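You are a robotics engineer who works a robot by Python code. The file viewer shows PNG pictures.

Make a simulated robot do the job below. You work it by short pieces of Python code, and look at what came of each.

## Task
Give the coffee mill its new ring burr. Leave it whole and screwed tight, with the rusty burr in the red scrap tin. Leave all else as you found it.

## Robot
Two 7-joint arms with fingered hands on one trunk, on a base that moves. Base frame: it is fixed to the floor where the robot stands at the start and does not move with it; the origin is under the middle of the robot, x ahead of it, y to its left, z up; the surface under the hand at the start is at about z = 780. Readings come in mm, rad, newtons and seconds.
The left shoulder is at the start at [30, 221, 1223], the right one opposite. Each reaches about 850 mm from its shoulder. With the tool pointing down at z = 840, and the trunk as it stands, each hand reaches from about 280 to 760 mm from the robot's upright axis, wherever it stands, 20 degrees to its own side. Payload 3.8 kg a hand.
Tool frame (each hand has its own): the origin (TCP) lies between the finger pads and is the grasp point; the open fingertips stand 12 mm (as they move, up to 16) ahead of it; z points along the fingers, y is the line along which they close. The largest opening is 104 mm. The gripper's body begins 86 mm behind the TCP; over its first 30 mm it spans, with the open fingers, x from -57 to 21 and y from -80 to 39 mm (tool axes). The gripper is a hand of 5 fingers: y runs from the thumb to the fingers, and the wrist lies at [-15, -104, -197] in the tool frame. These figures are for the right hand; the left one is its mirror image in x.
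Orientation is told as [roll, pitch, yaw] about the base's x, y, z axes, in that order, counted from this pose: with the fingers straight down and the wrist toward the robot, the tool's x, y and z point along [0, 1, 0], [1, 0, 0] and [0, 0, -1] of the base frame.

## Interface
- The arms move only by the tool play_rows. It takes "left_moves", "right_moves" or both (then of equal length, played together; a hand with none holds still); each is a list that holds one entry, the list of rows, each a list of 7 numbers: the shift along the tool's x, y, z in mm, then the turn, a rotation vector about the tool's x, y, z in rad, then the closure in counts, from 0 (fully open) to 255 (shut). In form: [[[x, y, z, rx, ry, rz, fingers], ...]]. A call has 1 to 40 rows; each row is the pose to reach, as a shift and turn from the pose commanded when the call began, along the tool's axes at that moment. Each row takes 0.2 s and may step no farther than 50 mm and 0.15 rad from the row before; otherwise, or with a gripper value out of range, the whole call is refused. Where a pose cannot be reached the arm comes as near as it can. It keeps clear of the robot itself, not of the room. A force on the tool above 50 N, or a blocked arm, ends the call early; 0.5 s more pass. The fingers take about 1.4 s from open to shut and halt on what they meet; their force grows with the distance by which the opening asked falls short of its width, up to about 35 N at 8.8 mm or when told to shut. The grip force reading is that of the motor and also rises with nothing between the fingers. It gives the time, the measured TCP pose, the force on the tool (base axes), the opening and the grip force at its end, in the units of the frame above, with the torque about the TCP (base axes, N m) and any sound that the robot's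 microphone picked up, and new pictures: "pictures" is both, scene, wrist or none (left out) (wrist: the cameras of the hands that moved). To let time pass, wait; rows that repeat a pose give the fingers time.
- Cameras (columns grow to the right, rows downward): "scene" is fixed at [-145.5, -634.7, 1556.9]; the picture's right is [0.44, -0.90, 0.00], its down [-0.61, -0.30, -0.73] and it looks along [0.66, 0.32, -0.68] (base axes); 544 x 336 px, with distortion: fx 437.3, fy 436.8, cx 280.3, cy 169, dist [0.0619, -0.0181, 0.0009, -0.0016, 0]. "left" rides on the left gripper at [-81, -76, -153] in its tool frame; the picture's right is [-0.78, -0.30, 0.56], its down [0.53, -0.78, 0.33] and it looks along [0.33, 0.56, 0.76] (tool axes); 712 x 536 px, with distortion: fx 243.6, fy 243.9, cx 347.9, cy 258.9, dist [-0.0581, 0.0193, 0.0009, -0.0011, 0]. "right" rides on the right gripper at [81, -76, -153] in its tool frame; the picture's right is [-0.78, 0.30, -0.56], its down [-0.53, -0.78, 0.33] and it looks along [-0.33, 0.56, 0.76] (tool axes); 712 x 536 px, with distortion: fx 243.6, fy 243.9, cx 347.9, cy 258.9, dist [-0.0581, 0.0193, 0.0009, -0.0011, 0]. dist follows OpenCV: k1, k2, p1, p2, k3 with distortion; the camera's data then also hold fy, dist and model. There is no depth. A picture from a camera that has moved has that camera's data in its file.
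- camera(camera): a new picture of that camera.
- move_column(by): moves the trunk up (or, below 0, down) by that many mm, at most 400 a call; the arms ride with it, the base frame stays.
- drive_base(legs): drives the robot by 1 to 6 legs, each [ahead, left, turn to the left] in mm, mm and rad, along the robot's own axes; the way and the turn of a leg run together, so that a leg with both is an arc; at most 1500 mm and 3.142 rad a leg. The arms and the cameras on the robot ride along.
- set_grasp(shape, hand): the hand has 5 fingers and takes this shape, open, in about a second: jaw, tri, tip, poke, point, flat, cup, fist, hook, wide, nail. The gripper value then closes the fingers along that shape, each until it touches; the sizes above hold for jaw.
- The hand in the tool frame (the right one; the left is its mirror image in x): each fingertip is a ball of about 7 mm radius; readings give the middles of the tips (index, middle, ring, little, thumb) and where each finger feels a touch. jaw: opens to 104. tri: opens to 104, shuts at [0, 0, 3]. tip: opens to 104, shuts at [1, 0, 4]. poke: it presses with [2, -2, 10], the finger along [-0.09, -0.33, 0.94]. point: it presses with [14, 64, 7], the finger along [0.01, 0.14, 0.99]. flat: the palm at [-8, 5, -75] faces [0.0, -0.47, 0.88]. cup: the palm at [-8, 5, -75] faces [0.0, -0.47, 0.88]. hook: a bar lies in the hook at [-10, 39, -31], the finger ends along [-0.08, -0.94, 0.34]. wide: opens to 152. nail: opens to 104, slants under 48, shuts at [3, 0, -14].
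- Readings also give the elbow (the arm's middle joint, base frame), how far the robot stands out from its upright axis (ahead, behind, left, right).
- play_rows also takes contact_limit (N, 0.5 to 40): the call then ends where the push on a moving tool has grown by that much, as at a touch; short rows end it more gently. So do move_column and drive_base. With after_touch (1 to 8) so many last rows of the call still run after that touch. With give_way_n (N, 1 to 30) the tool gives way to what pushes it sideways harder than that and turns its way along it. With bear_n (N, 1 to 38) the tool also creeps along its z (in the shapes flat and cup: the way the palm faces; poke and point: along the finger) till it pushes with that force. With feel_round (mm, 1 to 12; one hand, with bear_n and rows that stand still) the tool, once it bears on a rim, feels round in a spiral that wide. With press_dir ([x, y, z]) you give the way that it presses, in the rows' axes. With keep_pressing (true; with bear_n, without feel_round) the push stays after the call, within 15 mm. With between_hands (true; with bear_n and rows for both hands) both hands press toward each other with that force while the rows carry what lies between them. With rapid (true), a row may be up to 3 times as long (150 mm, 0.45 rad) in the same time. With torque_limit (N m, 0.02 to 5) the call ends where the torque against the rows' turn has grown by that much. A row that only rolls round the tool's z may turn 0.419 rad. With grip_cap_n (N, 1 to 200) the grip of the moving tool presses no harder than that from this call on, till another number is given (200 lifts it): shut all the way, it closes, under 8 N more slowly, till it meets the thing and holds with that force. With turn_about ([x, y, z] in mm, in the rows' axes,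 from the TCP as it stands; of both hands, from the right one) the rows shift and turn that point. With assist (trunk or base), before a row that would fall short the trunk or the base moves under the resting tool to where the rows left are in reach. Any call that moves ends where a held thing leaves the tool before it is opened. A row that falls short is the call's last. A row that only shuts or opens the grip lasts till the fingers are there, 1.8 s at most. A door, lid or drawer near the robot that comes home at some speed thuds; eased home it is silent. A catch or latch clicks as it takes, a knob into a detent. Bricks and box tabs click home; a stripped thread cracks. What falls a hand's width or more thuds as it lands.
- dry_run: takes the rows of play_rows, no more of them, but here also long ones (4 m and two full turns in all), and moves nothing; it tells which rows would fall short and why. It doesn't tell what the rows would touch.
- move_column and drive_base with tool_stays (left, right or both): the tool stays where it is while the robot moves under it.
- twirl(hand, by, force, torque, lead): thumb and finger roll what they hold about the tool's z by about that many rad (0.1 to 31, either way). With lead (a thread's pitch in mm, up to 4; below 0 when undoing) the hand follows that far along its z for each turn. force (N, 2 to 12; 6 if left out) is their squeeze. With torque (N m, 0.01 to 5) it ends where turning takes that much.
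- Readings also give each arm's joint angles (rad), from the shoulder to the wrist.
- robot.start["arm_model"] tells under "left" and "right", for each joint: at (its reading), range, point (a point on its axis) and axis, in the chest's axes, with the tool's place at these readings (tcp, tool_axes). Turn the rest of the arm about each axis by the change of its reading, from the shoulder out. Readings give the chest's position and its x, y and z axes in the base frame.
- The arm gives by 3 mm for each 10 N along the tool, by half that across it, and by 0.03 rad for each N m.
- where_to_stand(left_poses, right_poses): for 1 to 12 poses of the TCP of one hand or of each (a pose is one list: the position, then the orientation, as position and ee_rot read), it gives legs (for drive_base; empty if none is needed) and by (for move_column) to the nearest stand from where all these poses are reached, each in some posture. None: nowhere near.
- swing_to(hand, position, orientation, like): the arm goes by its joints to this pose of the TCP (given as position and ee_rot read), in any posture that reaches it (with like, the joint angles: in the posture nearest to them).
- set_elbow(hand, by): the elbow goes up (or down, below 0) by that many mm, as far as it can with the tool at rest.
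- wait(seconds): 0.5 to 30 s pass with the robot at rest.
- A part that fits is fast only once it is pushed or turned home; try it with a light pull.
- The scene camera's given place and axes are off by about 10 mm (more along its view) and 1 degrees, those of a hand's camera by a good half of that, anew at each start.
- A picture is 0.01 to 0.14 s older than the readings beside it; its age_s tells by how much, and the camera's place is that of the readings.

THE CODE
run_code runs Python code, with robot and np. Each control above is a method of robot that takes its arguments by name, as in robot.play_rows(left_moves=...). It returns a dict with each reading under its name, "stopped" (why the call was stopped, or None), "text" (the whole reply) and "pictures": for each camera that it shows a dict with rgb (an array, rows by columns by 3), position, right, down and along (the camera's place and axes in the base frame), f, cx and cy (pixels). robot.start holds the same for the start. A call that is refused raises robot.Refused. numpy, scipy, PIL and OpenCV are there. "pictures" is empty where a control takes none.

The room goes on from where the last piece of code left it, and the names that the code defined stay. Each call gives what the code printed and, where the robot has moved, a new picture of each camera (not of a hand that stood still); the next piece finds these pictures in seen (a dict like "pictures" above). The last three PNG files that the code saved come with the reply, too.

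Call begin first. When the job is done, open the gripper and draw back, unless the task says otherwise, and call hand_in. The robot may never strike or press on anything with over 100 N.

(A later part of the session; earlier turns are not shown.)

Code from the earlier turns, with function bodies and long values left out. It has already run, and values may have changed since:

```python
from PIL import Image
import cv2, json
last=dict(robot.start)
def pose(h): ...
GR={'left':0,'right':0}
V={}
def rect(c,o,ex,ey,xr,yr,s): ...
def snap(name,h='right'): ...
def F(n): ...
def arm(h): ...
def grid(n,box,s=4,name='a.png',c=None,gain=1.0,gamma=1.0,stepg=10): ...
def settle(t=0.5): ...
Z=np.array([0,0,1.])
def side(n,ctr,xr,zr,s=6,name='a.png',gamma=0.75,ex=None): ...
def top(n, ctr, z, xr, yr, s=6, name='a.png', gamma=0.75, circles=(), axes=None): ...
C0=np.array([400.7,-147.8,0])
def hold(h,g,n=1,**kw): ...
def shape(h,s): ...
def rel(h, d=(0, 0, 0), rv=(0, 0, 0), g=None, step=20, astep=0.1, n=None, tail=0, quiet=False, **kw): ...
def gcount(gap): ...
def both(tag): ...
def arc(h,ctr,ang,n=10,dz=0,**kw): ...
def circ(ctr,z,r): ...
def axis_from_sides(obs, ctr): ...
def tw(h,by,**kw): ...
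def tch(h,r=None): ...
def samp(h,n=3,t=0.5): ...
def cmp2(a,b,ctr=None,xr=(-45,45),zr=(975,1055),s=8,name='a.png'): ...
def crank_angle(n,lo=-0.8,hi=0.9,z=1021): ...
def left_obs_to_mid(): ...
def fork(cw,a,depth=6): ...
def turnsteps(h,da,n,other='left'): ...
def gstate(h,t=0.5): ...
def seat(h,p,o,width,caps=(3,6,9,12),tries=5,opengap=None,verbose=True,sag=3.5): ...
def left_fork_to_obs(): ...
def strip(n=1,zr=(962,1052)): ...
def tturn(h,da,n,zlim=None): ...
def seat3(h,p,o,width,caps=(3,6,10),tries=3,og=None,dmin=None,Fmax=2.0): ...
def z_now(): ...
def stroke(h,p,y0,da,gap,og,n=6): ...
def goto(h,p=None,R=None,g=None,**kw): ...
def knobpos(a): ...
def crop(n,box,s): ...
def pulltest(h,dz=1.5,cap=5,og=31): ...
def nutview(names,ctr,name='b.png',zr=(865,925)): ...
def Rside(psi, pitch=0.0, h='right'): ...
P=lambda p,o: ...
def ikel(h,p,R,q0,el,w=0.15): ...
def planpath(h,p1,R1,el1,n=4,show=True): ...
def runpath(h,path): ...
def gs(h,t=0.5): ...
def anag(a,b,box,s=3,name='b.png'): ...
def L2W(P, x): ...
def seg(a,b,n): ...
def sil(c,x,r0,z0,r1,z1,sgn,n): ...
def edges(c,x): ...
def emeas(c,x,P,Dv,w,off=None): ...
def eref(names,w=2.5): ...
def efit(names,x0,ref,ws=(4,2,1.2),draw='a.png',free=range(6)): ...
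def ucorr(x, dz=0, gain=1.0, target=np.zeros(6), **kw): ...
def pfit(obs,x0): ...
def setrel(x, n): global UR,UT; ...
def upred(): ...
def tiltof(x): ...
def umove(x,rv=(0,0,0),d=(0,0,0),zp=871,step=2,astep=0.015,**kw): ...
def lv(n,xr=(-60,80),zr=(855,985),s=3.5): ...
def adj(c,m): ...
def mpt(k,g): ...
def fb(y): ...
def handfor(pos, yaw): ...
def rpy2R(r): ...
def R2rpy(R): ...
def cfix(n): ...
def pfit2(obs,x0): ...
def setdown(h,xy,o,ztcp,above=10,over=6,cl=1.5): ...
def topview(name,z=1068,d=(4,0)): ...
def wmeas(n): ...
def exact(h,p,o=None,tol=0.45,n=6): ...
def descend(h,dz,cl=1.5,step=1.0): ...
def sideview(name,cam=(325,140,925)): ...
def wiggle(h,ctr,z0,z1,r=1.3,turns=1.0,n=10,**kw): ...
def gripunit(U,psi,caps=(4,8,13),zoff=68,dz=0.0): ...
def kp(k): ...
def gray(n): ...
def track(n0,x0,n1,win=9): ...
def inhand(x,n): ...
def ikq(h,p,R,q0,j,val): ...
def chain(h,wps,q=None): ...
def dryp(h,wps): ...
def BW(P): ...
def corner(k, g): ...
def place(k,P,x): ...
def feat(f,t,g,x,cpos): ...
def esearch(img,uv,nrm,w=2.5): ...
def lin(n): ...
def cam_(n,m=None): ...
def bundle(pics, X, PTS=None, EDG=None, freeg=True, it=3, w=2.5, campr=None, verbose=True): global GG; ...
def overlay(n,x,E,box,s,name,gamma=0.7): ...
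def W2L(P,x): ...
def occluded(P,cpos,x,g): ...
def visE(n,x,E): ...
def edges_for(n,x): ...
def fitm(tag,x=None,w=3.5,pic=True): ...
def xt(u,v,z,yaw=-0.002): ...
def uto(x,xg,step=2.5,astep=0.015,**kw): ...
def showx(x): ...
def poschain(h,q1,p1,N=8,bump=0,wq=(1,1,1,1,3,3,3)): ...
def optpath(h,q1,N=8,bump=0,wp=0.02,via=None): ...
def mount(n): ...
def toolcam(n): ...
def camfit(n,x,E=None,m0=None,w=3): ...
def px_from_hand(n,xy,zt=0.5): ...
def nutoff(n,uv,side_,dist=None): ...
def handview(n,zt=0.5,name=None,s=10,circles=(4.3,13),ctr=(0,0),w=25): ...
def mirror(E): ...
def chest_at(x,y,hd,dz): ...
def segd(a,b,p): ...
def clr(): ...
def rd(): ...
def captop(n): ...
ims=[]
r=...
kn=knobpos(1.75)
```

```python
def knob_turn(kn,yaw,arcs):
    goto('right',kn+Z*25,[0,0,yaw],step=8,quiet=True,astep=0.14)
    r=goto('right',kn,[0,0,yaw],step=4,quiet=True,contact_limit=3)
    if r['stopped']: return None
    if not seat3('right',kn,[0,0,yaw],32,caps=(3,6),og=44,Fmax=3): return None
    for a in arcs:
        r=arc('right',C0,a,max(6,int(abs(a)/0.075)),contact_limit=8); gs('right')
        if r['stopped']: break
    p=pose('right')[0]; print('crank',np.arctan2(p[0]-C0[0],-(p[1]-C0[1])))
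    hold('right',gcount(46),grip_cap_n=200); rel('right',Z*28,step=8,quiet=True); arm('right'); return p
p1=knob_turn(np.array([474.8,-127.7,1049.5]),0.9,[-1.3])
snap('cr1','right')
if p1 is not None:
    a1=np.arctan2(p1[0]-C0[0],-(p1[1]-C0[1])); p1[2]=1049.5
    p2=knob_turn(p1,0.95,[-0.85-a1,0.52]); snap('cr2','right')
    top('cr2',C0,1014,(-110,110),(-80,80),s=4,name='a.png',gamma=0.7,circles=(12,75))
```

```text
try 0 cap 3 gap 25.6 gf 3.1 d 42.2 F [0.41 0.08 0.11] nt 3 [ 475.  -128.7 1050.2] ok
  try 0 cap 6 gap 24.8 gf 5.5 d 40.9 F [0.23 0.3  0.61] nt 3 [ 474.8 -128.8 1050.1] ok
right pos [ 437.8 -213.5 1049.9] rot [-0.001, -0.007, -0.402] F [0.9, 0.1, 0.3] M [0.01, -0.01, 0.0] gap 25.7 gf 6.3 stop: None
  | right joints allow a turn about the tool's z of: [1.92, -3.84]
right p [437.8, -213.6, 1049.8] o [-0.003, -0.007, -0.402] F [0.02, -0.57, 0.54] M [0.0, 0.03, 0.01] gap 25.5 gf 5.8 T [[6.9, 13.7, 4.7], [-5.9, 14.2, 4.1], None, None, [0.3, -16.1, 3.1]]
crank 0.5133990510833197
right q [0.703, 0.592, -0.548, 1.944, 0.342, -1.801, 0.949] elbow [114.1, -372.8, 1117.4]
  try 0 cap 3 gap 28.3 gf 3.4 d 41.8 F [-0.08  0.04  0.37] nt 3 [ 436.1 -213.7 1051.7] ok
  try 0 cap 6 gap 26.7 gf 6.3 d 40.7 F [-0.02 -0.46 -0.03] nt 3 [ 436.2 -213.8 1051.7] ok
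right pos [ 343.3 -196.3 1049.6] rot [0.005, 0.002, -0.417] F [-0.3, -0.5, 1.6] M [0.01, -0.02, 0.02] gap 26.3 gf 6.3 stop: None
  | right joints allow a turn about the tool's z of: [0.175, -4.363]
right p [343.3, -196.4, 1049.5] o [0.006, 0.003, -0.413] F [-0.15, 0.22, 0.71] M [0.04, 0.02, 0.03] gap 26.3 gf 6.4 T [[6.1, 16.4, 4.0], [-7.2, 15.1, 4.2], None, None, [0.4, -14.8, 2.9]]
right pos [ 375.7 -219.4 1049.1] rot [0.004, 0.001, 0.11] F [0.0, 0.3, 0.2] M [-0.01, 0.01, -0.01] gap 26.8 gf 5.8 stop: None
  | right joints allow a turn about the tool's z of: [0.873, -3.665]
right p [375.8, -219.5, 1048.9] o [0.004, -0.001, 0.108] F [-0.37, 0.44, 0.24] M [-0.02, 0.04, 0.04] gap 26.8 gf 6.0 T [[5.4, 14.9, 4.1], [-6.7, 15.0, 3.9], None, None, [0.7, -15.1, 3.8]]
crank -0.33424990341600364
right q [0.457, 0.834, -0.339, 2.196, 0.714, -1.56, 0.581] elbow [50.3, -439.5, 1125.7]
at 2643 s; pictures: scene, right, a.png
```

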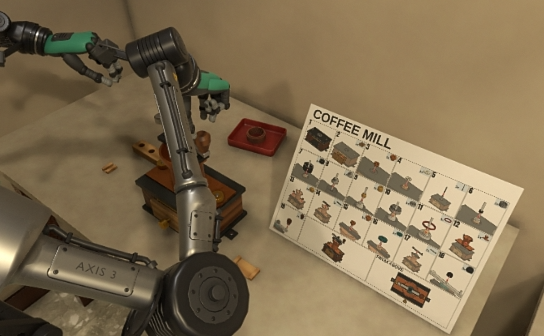

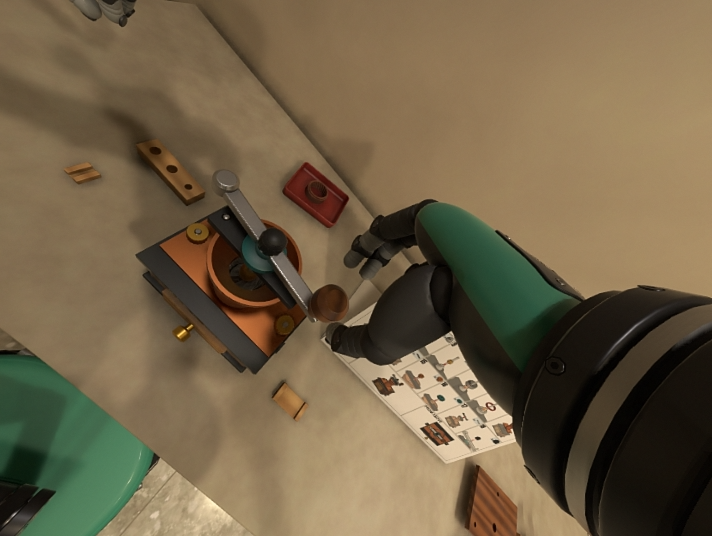

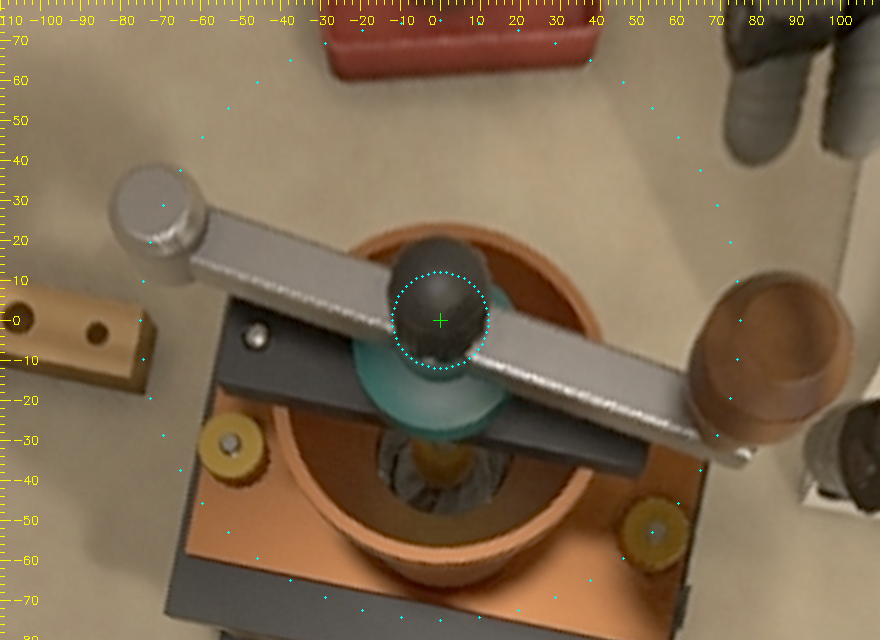

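```python
rel('right',Z*30,step=10,quiet=True); shape('right','tip'); hold('right',gcount(38),grip_cap_n=200)
aC=-0.34; rad=np.array([-np.sin(aC),np.cos(aC),0]); tan=np.array([np.cos(aC),np.sin(aC),0])
oB=[0,-0.9,-1.35]; RB=rpy2R(oB); tipI=np.array(last['left_fingertips'][0])
pB=C0+rad*75+tan*27+Z*1012-RB@tipI; print(pB)
goto('left',pB+tan*20+rad*45+Z*5,RB,step=15,quiet=True,contact_limit=3); goto('left',pB+tan*3,RB,step=6,quiet=True,contact_limit=2); gs('left'); arm('left')
oC=[0,0,-0.22]; pc=np.array([400.2,-146.8,1027.0])
goto('right',pc+Z*80,oC,step=12,quiet=True); goto('right',pc+Z*25,oC,step=10,quiet=True,contact_limit=3)
r=goto('right',pc,oC,step=3,quiet=True,contact_limit=2); hold('right',gcount(30)); gs('right'); arm('right'); both('cr3')
Image.fromarray(np.hstack([handview(n,ctr=(0,6),s=8,w=30,circles=(12,)) for n in ['b0r','cp1r','cr3r']])).save('a.png')
side('cr3l',C0,(-55,45),(985,1060),s=9,name='b.png',gamma=0.5)
top('cr3r',C0,1014,(-130,100),(-70,90),s=4,name='c.png',gamma=0.7,circles=(12,75));
```

```text
[ 456.457  -74.967 1004.762]
left p [459.5, -75.5, 1003.6] o [-0.004, -0.908, -1.347] F [0.05, 0.08, 0.35] M [0.0, -0.01, -0.01] gap 9.2 gf 0.0 T []
left q [0.625, 0.211, -0.599, 1.133, 2.033, -0.93, -1.564] elbow [120.5, 263.5, 1072.7]
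right p [398.9, -148.5, 1026.9] o [0.001, -0.001, -0.219] F [-0.36, -0.45, 0.02] M [-0.03, 0.01, 0.01] gap 27.1 gf 0.0 T []
right q [0.604, 0.595, -0.689, 2.056, 0.319, -1.703, 0.986] elbow [97.5, -372.8, 1098.4]
at 2663 s; pictures: scene, right, left, a.png, b.png, c.png
```

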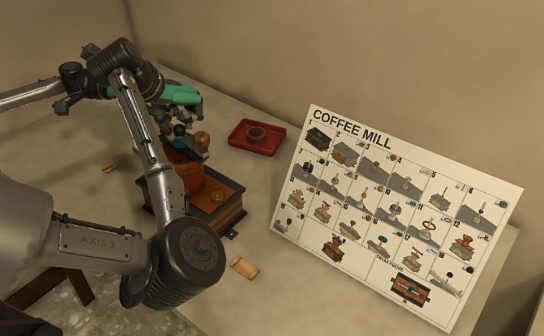

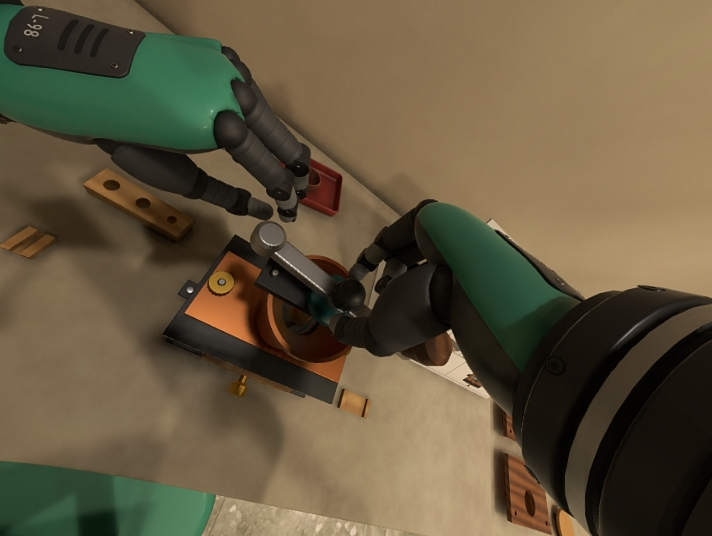

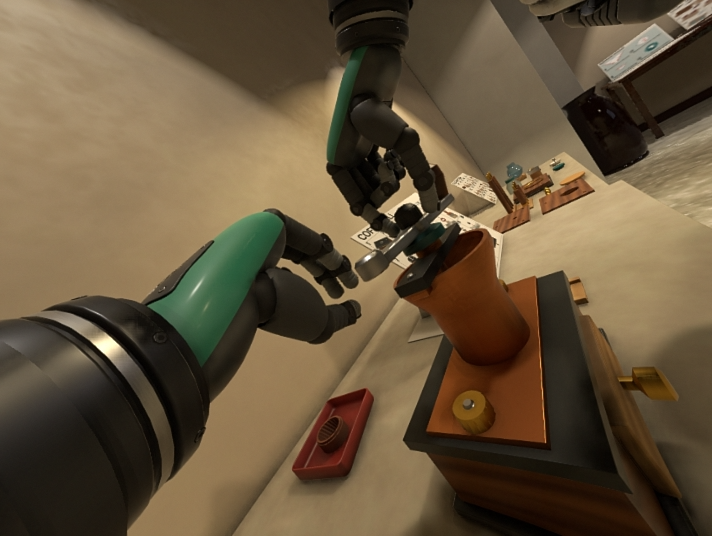

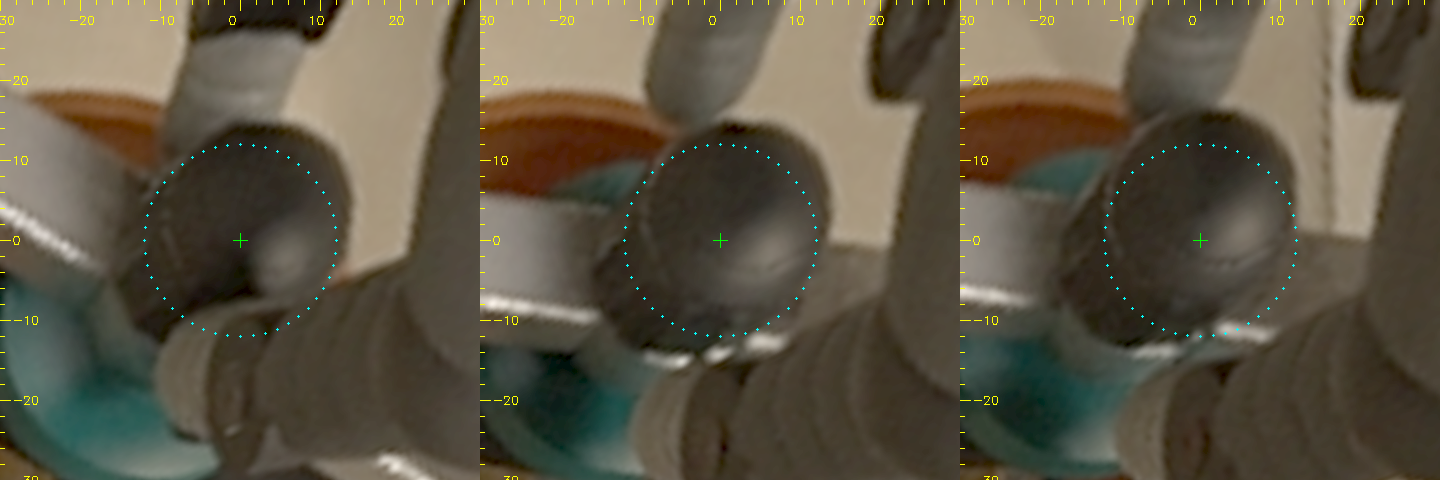

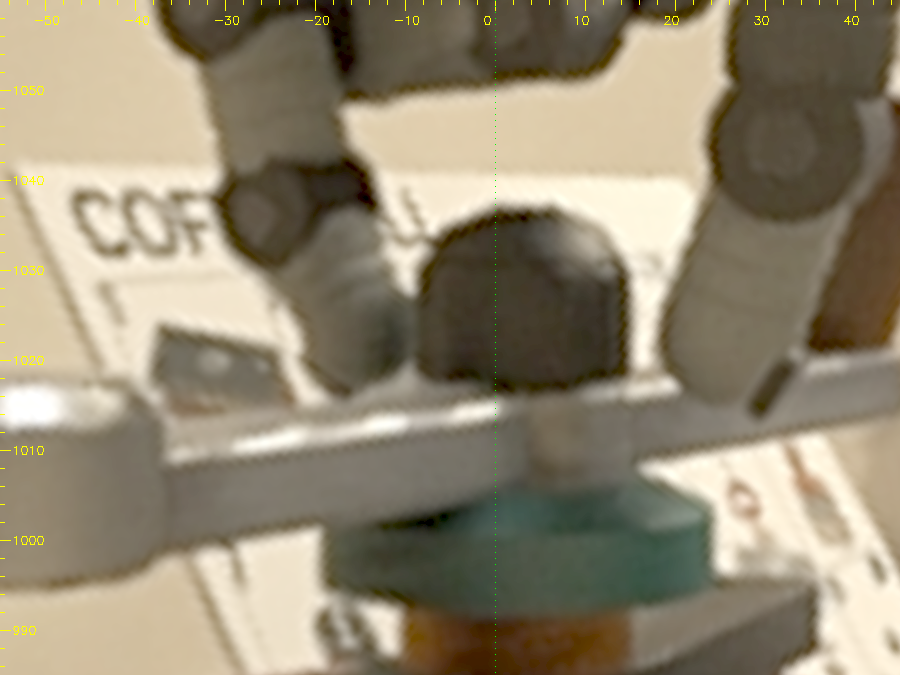

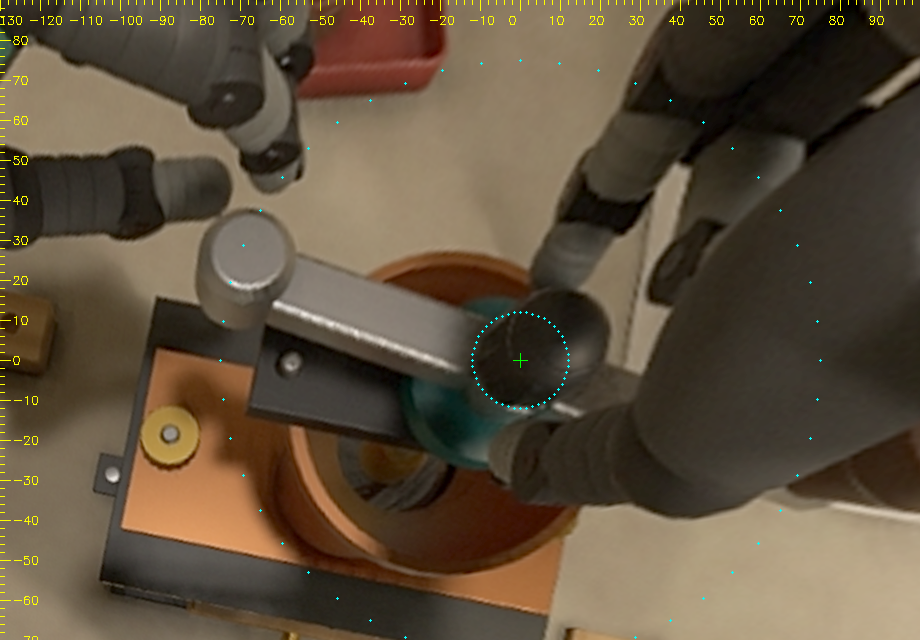

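```python
import inspect
r=robot.wait(seconds=0.5)
print(r['text'])
```

```text
time_s: 2663.9
left_position: [459.5, -75.4, 1003.7]
left_ee_rot: [-0.004, -0.908, -1.347]
left_ft_force: [1.0, -0.3, -0.1]
left_mean force: [0.11, 0.04, -0.35]
left_moment: [0.02, 0.02, 0.01]
left_finger_gap: 9.2
left_grip_force: 0.1
left_shape: tri
left_fingertips: [[-7.6, 11.7, 3.1], [9.3, 10.1, 3.8], [26.1, -6.2, -55.8], [36.0, -7.8, -62.4], [0.5, -11.4, 2.8]]
left_joint angles: [0.625, 0.213, -0.599, 1.134, 2.033, -0.93, -1.562]
left_elbow: [120.5, 263.5, 1072.7]
right_position: [398.9, -148.6, 1026.9]
right_ee_rot: [0.001, -0.001, -0.219]
right_ft_force: [0.1, 0.1, -0.1]
right_mean force: [0.37, -0.22, -0.33]
right_moment: [0.02, 0.01, 0.03]
right_finger_gap: 27.1
right_grip_force: 0.0
right_shape: tip
right_fingertips: [[-0.2, 21.4, 2.9], [-9.4, -4.0, -47.0], [-24.7, -7.1, -55.1], [-36.2, -8.3, -62.4], [0.3, -23.5, 2.7]]
right_joint angles: [0.604, 0.595, -0.689, 2.056, 0.319, -1.703, 0.986]
right_elbow: [97.5, -372.8, 1098.4]
trunk travel left (down, up): [-367.0, 89.0]
robot x, y, heading: [-78.0, -2.7, 0.004]
stands out: [588.0, 360.0, 342.0, 444.0]
chest position: [-101.5, -3.5, 1295.7]
chest axes: [[0.9997, 0.0033, -0.0227], [-0.0033, 1.0, 0.0], [0.0227, 0.0, 0.9997]]
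at 2664 s; pictures: scene
```

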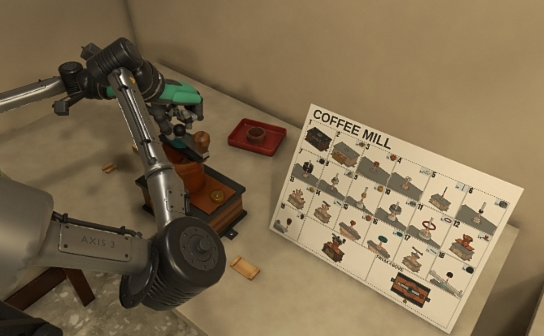

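```python
print(GR)
rel('right',(2.1,1.4,0),step=2,contact_limit=2)
gs('right')
both('z1')
```

```text
{'left': 235, 'right': 181}
right pos [ 400.3 -146.3 1026.2] rot [0.001, 0.001, -0.22] F [-1.0, -0.1, -0.3] M [0.0, 0.0, -0.01] gap 27.1 gf 0.0 stop: None
  | right joints allow a turn about the tool's z of: [0.524, -4.014]
right p [400.3, -146.3, 1026.3] o [0.001, -0.001, -0.219] F [0.05, -0.11, -0.06] M [-0.01, -0.02, -0.02] gap 27.1 gf 0.1 T []
at 2665 s; pictures: scene
```

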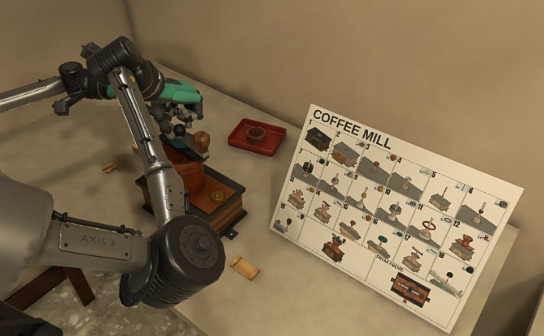

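```python
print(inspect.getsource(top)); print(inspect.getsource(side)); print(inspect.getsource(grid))
from PIL import Image
a=handview('z1r',ctr=(0,6),w=30,circles=(12,)); b=handview('cp1r',ctr=(0,6),w=30,circles=(12,))
print(type(a))
```

```text
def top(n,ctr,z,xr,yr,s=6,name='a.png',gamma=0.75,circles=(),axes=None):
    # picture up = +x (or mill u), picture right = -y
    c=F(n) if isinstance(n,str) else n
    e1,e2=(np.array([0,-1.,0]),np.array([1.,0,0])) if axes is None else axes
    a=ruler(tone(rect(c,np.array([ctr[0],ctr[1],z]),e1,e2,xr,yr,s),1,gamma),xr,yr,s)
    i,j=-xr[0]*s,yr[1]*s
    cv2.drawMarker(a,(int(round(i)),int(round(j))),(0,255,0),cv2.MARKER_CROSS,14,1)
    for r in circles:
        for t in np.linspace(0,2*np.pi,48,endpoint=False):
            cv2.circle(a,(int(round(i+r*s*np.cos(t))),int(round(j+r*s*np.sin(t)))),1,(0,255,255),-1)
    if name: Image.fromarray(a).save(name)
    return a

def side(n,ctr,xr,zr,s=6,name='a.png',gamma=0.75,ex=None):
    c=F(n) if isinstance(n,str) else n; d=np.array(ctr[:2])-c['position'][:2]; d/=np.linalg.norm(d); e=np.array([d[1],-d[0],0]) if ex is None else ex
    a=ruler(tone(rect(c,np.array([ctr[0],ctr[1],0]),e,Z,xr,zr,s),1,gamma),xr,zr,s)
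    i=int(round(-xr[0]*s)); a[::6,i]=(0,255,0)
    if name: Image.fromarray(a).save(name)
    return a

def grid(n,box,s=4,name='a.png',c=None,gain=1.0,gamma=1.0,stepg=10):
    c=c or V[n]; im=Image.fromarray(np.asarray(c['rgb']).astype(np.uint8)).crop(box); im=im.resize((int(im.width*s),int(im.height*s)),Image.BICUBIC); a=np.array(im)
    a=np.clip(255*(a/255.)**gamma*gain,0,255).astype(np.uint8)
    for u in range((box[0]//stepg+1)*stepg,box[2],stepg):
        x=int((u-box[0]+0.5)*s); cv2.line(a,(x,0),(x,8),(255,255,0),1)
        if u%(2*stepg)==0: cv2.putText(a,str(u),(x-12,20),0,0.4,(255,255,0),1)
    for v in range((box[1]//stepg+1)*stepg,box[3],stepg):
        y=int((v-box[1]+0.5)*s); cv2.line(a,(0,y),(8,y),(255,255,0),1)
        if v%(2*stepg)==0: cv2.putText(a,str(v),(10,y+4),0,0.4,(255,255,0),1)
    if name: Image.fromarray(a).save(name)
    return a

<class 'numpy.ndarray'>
at 2665 s; pictures: none, as the robot has not moved
```

```python
Image.fromarray(np.hstack([a,b])).save('a.png')
Image.fromarray(np.hstack([V['z1r']['rgb'],V['z1l']['rgb']]).astype(np.uint8)).save('b.png')
side('z1l',C0,(-90,90),(955,1075),name='c.png',s=5)
print(V['z1r']['tips'],V['cp1r']['tips'],V['cp1r']['tp'])
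```

```text
[[-0.2, 21.4, 2.9], [-9.4, -4.0, -47.0], [-24.7, -7.1, -55.1], [-36.2, -8.3, -62.4], [0.3, -23.5, 2.7]] [[-0.4, 21.1, 4.9], [-8.7, -3.7, -47.0], [-24.6, -6.9, -56.1], [-35.6, -8.6, -61.6], [0.5, -22.8, 2.5]] [ 400.3 -145.7 1028.1]
at 2665 s; pictures: a.png, b.png, c.png
```

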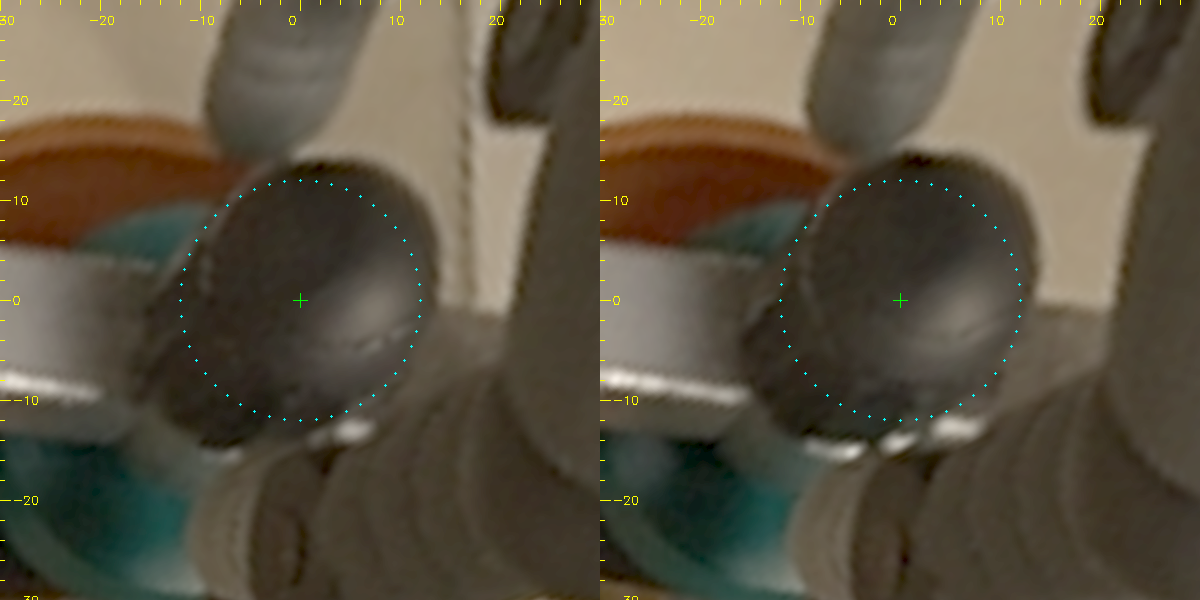

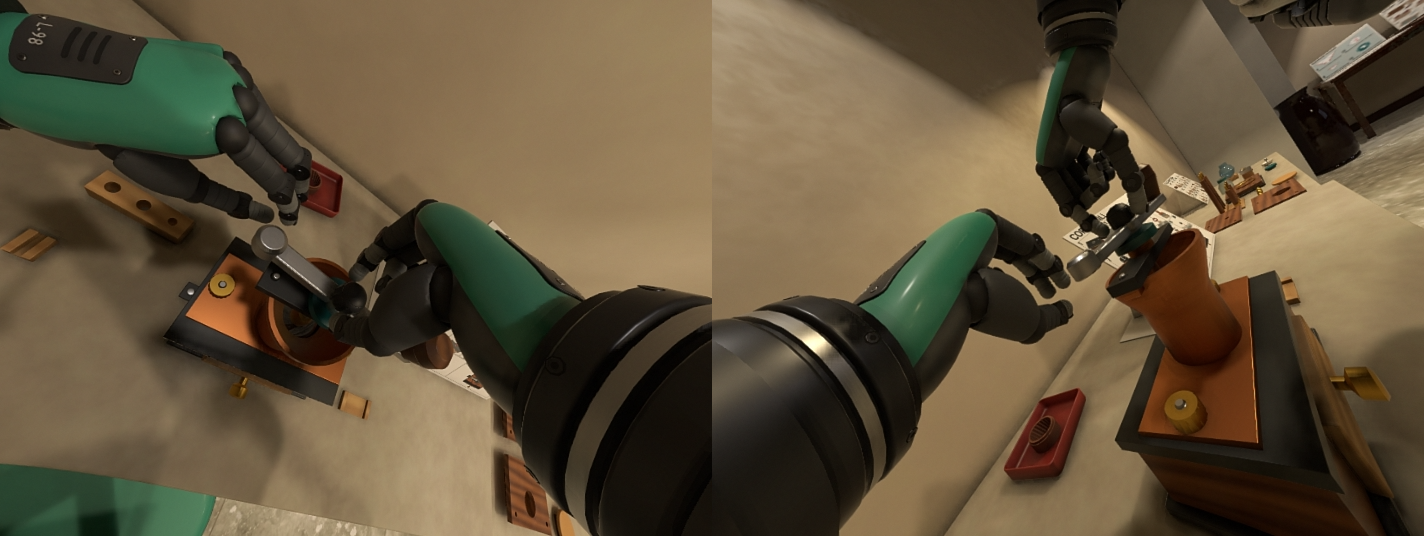

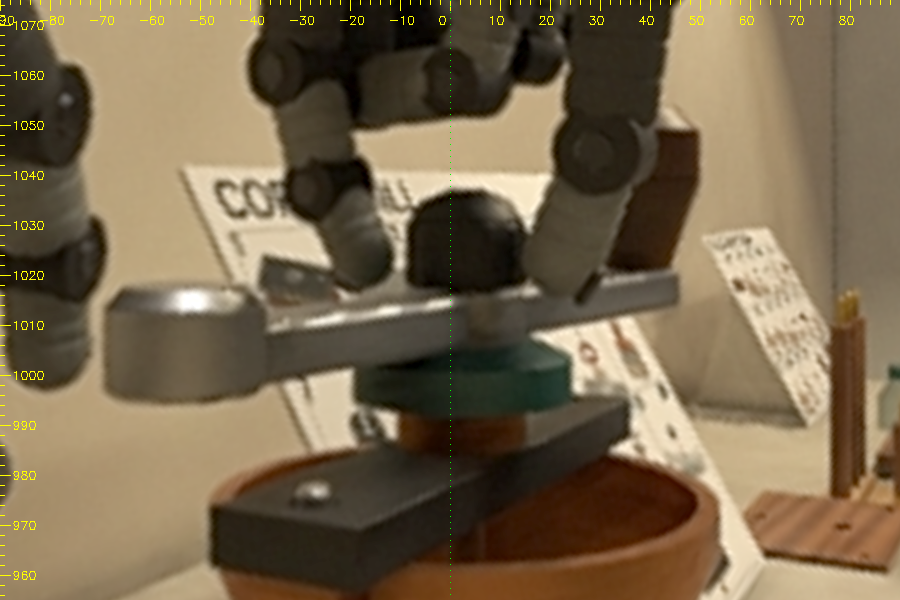

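```python
hold('right',gcount(23),grip_cap_n=7); gs('right'); print(last['right_fingertips'])
hold('right',gcount(19.5),grip_cap_n=7); gs('right'); print(last['right_fingertips'])
both('z2')
Image.fromarray(np.hstack([handview('z1r',ctr=(0,6),w=30,circles=(12,)),handview('z2r',ctr=(0,6),w=30,circles=(12,))])).save('a.png')
side('z2l',C0,(-90,90),(955,1075),name='c.png',s=5)
```

```text
right p [400.3, -146.3, 1025.8] o [-0.001, -0.001, -0.22] F [-0.67, -0.16, 0.05] M [-0.01, 0.01, -0.01] gap 25.8 gf 7.1 T [[0.4, 13.1, 3.0], None, None, None, [-0.5, -12.6, 1.8]]
[[0.9, 17.0, 3.2], [-9.5, -3.1, -57.5], [-24.2, -5.6, -64.0], [-36.7, -6.4, -68.8], [-0.2, -17.6, 2.8]]
right p [400.3, -146.3, 1025.8] o [-0.001, -0.001, -0.22] F [-0.49, 0.14, -0.26] M [-0.01, -0.03, 0.02] gap 25.8 gf 6.3 T [[-0.2, 12.0, 3.2], None, None, None, [1.3, -12.2, 1.9]]
[[0.9, 17.0, 3.2], [-9.5, -3.1, -57.5], [-25.0, -5.6, -64.9], [-36.9, -6.7, -70.2], [-0.2, -17.6, 2.8]]
at 2668 s; pictures: scene, a.png, c.png
```

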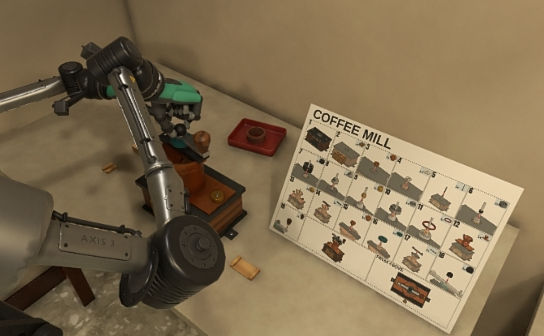

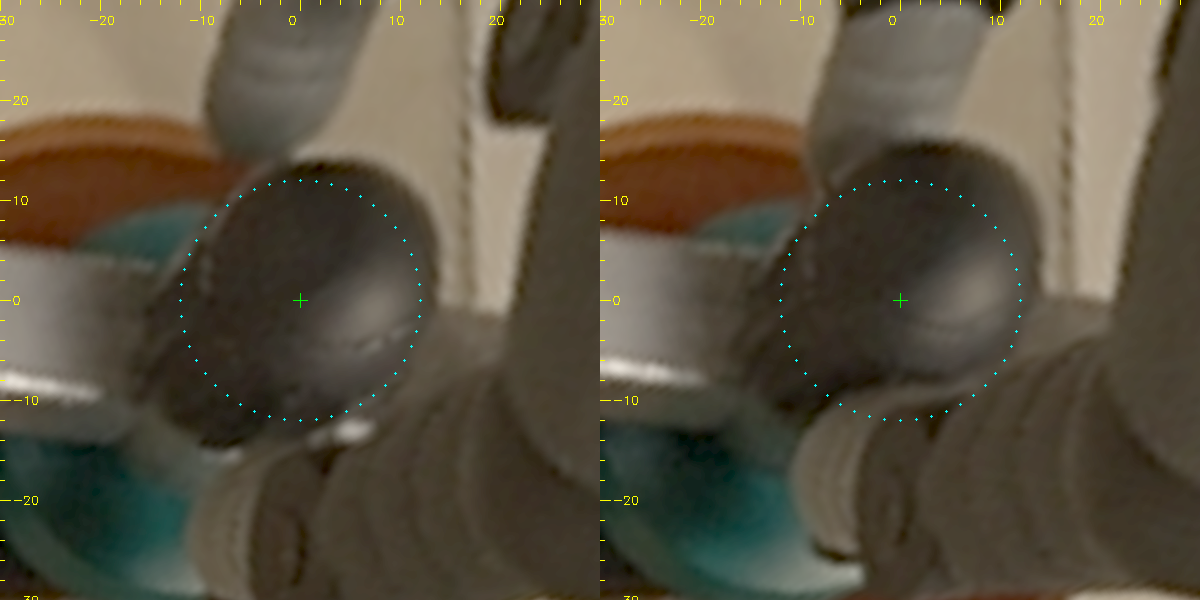

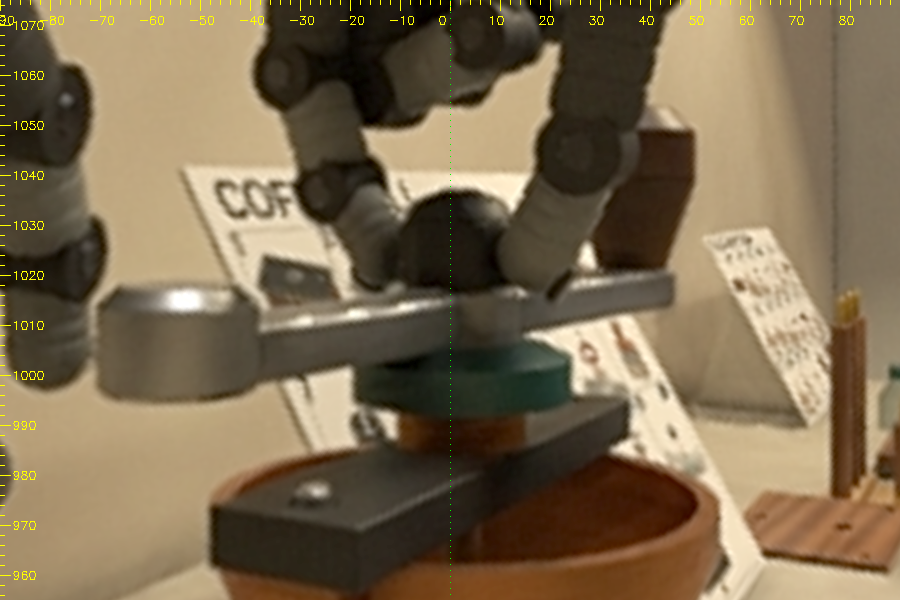

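```python
def rep():
    r=settle(0.5)
    FL=np.array(r['left_mean force']); FR=np.array(r['right_mean force']); t=r['right_fingertips']
    print('L',r['left_position'],'Ft %.2f Fr %.2f Fz %.2f'%(FL@tan,FL@rad,FL[2]),'TL',tch('left'),'| R F',np.round(FR,2).tolist(),'Mz',r['right_moment'][2],'gap',r['right_finger_gap'],'gf',r['right_grip_force'],'tips x',t[0][0],t[4][0])
    return FL,FR,t
rel('left',rad*3,step=3,quiet=True,contact_limit=2)
FL0,FR0,t0=rep()
for i in range(6):
    r=rel('left',-tan*1.5,step=1.5,quiet=True,contact_limit=2.5)
    FL,FR,t=rep()
    if r['stopped']: print(r['stopped'])
    if r['stopped'] or FL@tan>0.9 or tch('left'): break
both('z3')
side('z3l',C0,(-90,90),(955,1075),name='c.png',s=5)
grid('z3r',(200,170,420,380),s=4,name='a.png',gamma=0.7)
```

```text
L [460.8, -73.7, 1005.0] Ft -0.10 Fr -0.14 Fz 0.34 TL None | R F [-0.19, -0.11, 0.22] Mz 0.0 gap 25.8 gf 6.4 tips x 0.9 -0.2
L [458.6, -72.8, 1003.4] Ft 0.12 Fr -0.32 Fz -0.35 TL None | R F [-0.69, 0.15, 0.43] Mz -0.02 gap 25.8 gf 7.2 tips x 0.9 -0.2
L [457.3, -71.7, 1004.1] Ft -0.02 Fr 0.07 Fz -0.49 TL None | R F [-0.68, -0.17, -0.19] Mz 0.0 gap 25.8 gf 6.9 tips x 0.9 -0.2
L [456.2, -71.0, 1004.3] Ft -0.05 Fr 0.01 Fz 0.28 TL None | R F [-0.37, 0.02, 0.25] Mz 0.01 gap 25.8 gf 6.6 tips x 0.9 -0.2
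L [455.8, -71.0, 1003.7] Ft -0.17 Fr 0.01 Fz -0.08 TL None | R F [-0.42, -0.12, 0.11] Mz 0.03 gap 25.8 gf 6.9 tips x 0.9 -0.2
L [451.8, -70.6, 1004.4] Ft -0.02 Fr -0.48 Fz 0.20 TL None | R F [-0.69, -0.27, 0.31] Mz 0.01 gap 24.8 gf 7.3 tips x 0.9 1.0
L [452.2, -69.4, 1004.2] Ft -0.16 Fr -0.02 Fz -0.24 TL None | R F [0.07, 0.11, 1.71] Mz 0.03 gap 20.6 gf 2.4 tips x -0.2 0.8
at 2676 s; pictures: scene, right, left, c.png, a.png
```

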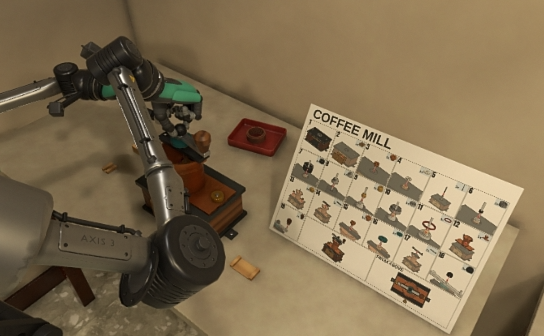

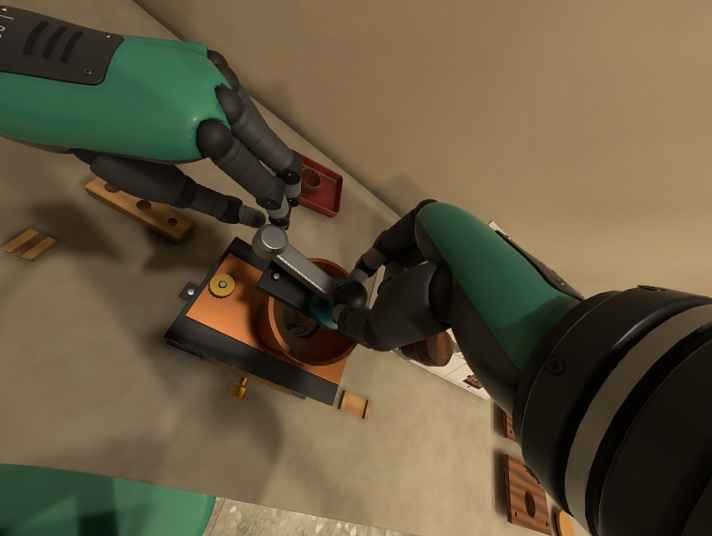

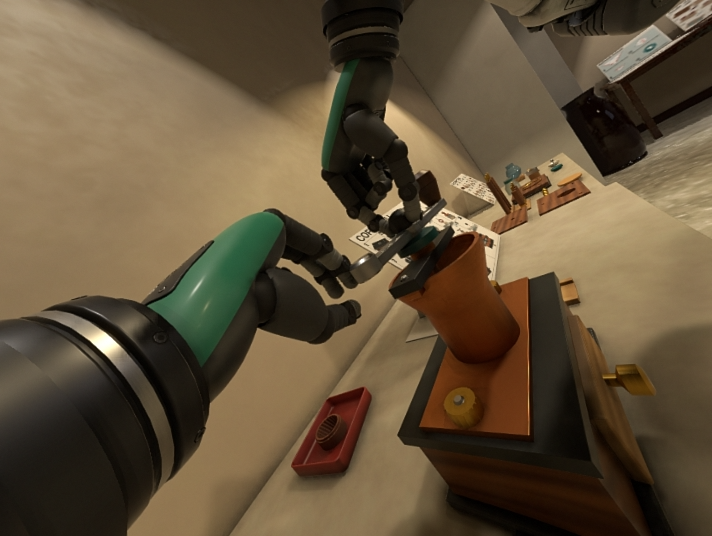

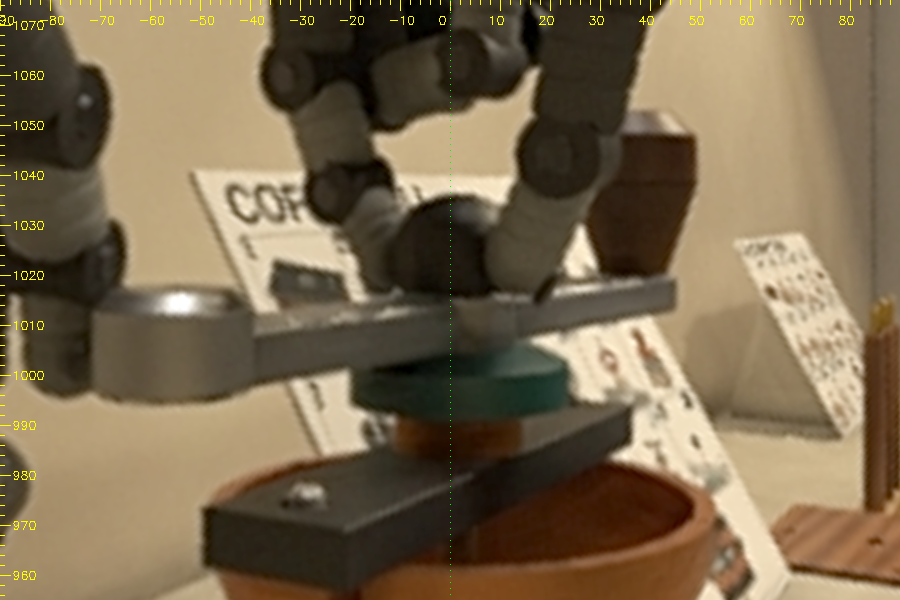

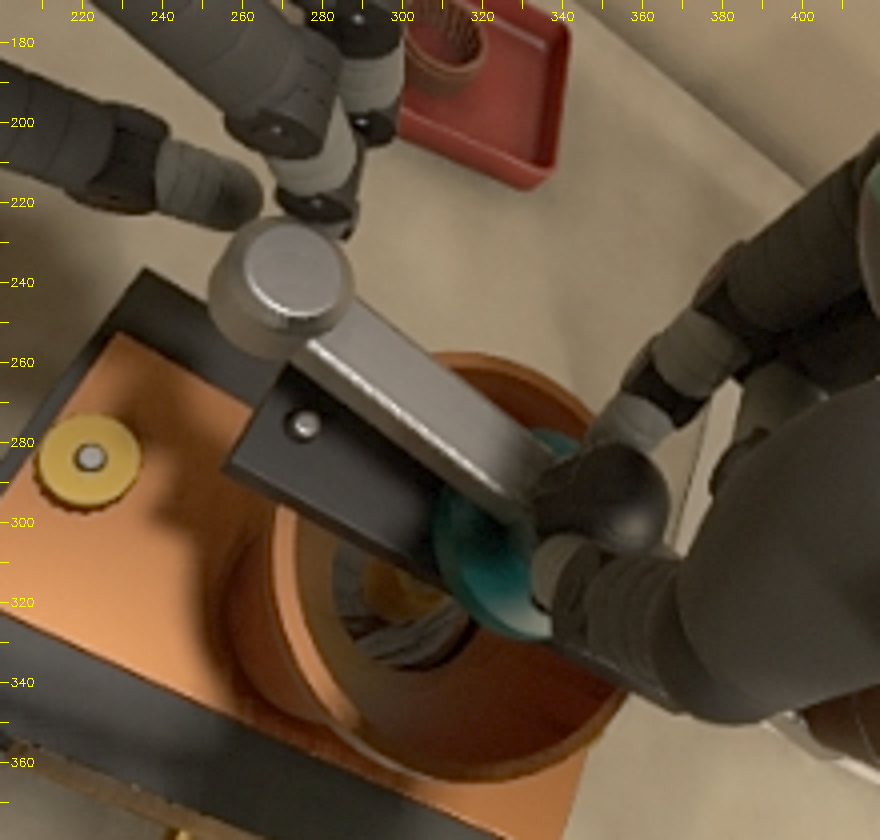

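```python
hold('right',gcount(32),grip_cap_n=7); gs('right')
both('z4')
Image.fromarray(np.hstack([handview('z1r',ctr=(0,6),w=30,circles=(12,)),handview('z3r',ctr=(0,6),w=30,circles=(12,)),handview('z4r',ctr=(0,6),w=30,circles=(12,))])).save('a.png')
side('z4l',C0,(-90,90),(955,1075),name='c.png',s=5)
```

```text
right p [400.4, -146.3, 1026.0] o [0.001, -0.001, -0.22] F [-0.13, 0.03, 0.32] M [-0.04, 0.0, -0.01] gap 31.0 gf 0.1 T []
at 2678 s; pictures: scene, right, a.png, c.png
```

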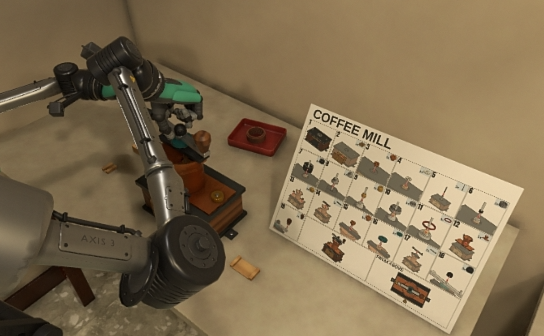

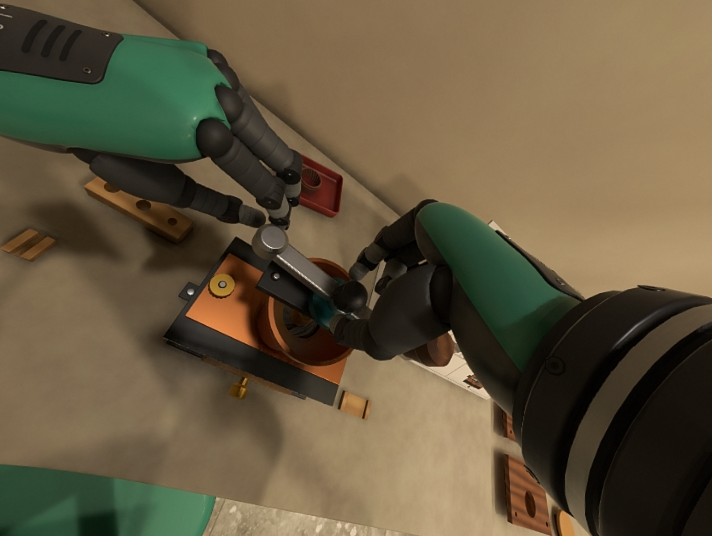

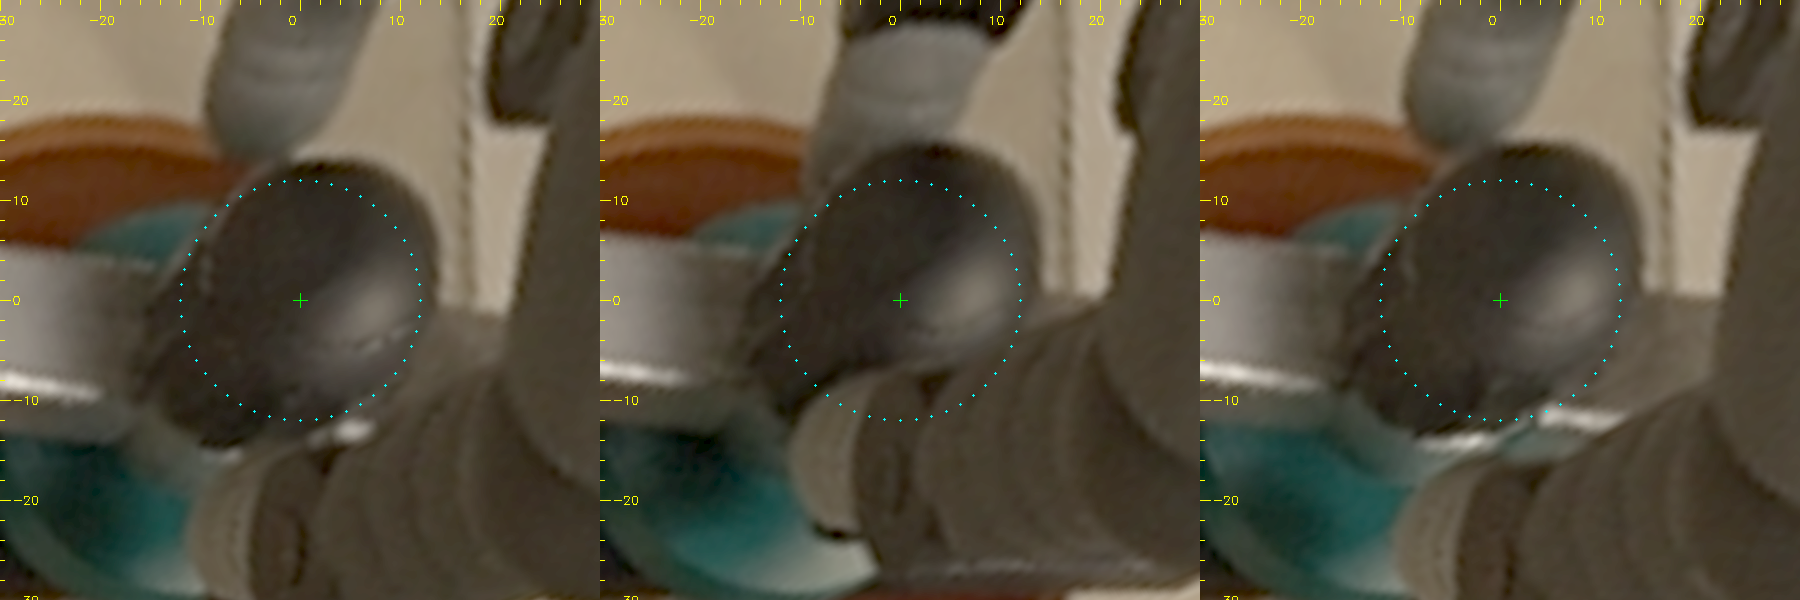

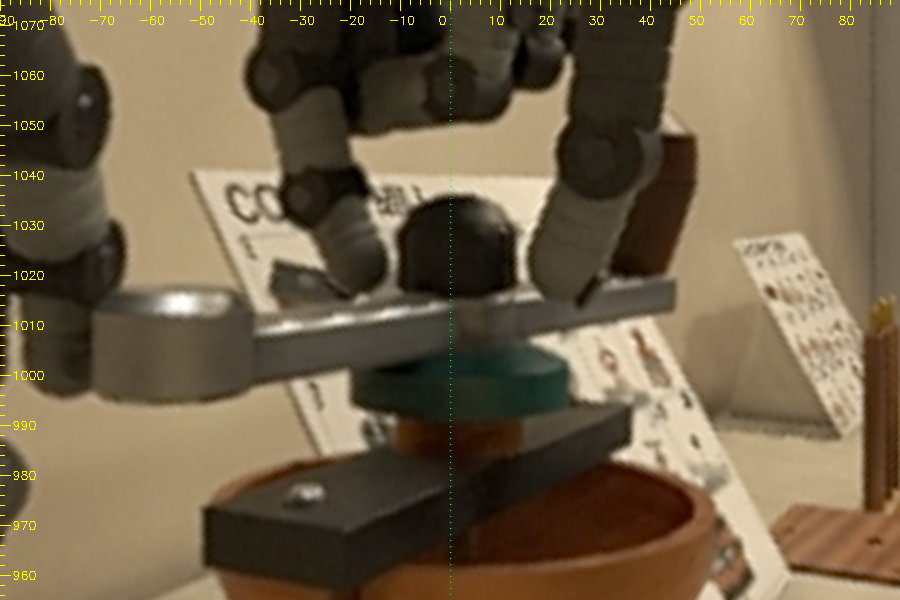

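```python
def capv(n,s=14,g=0.45):
    c=toolcam(n)
    a=rect(c,np.array([0,6,0.5]),np.array([-1.,0,0]),np.array([0,1.,0]),(-20,20),(-20,20),s).astype(np.float32)
    a=a.mean(2); a=np.clip((a-15)/(75-15),0,1)**0.8*255
    return cv2.cvtColor(a.astype(np.uint8),cv2.COLOR_GRAY2RGB)
Image.fromarray(np.vstack([np.hstack([capv('z1r'),capv('z2r')]),np.hstack([capv('z3r'),capv('z4r')])])).save('a.png')
def capl(n,s=14):
    c=F(n); d=np.array(C0[:2])-c['position'][:2]; d/=np.linalg.norm(d); e=np.array([d[1],-d[0],0])
    a=rect(c,np.array([C0[0],C0[1],0]),e,Z,(-18,22),(1005,1045),s).astype(np.float32).mean(2)
    a=np.clip((a-5)/(70-5),0,1)**0.8*255
    return cv2.cvtColor(a.astype(np.uint8),cv2.COLOR_GRAY2RGB)
Image.fromarray(np.vstack([np.hstack([capl('z1l'),capl('z2l')]),np.hstack([capl('z3l'),capl('z4l')])])).save('b.png')
```

```text
at 2678 s; pictures: a.png, b.png
```

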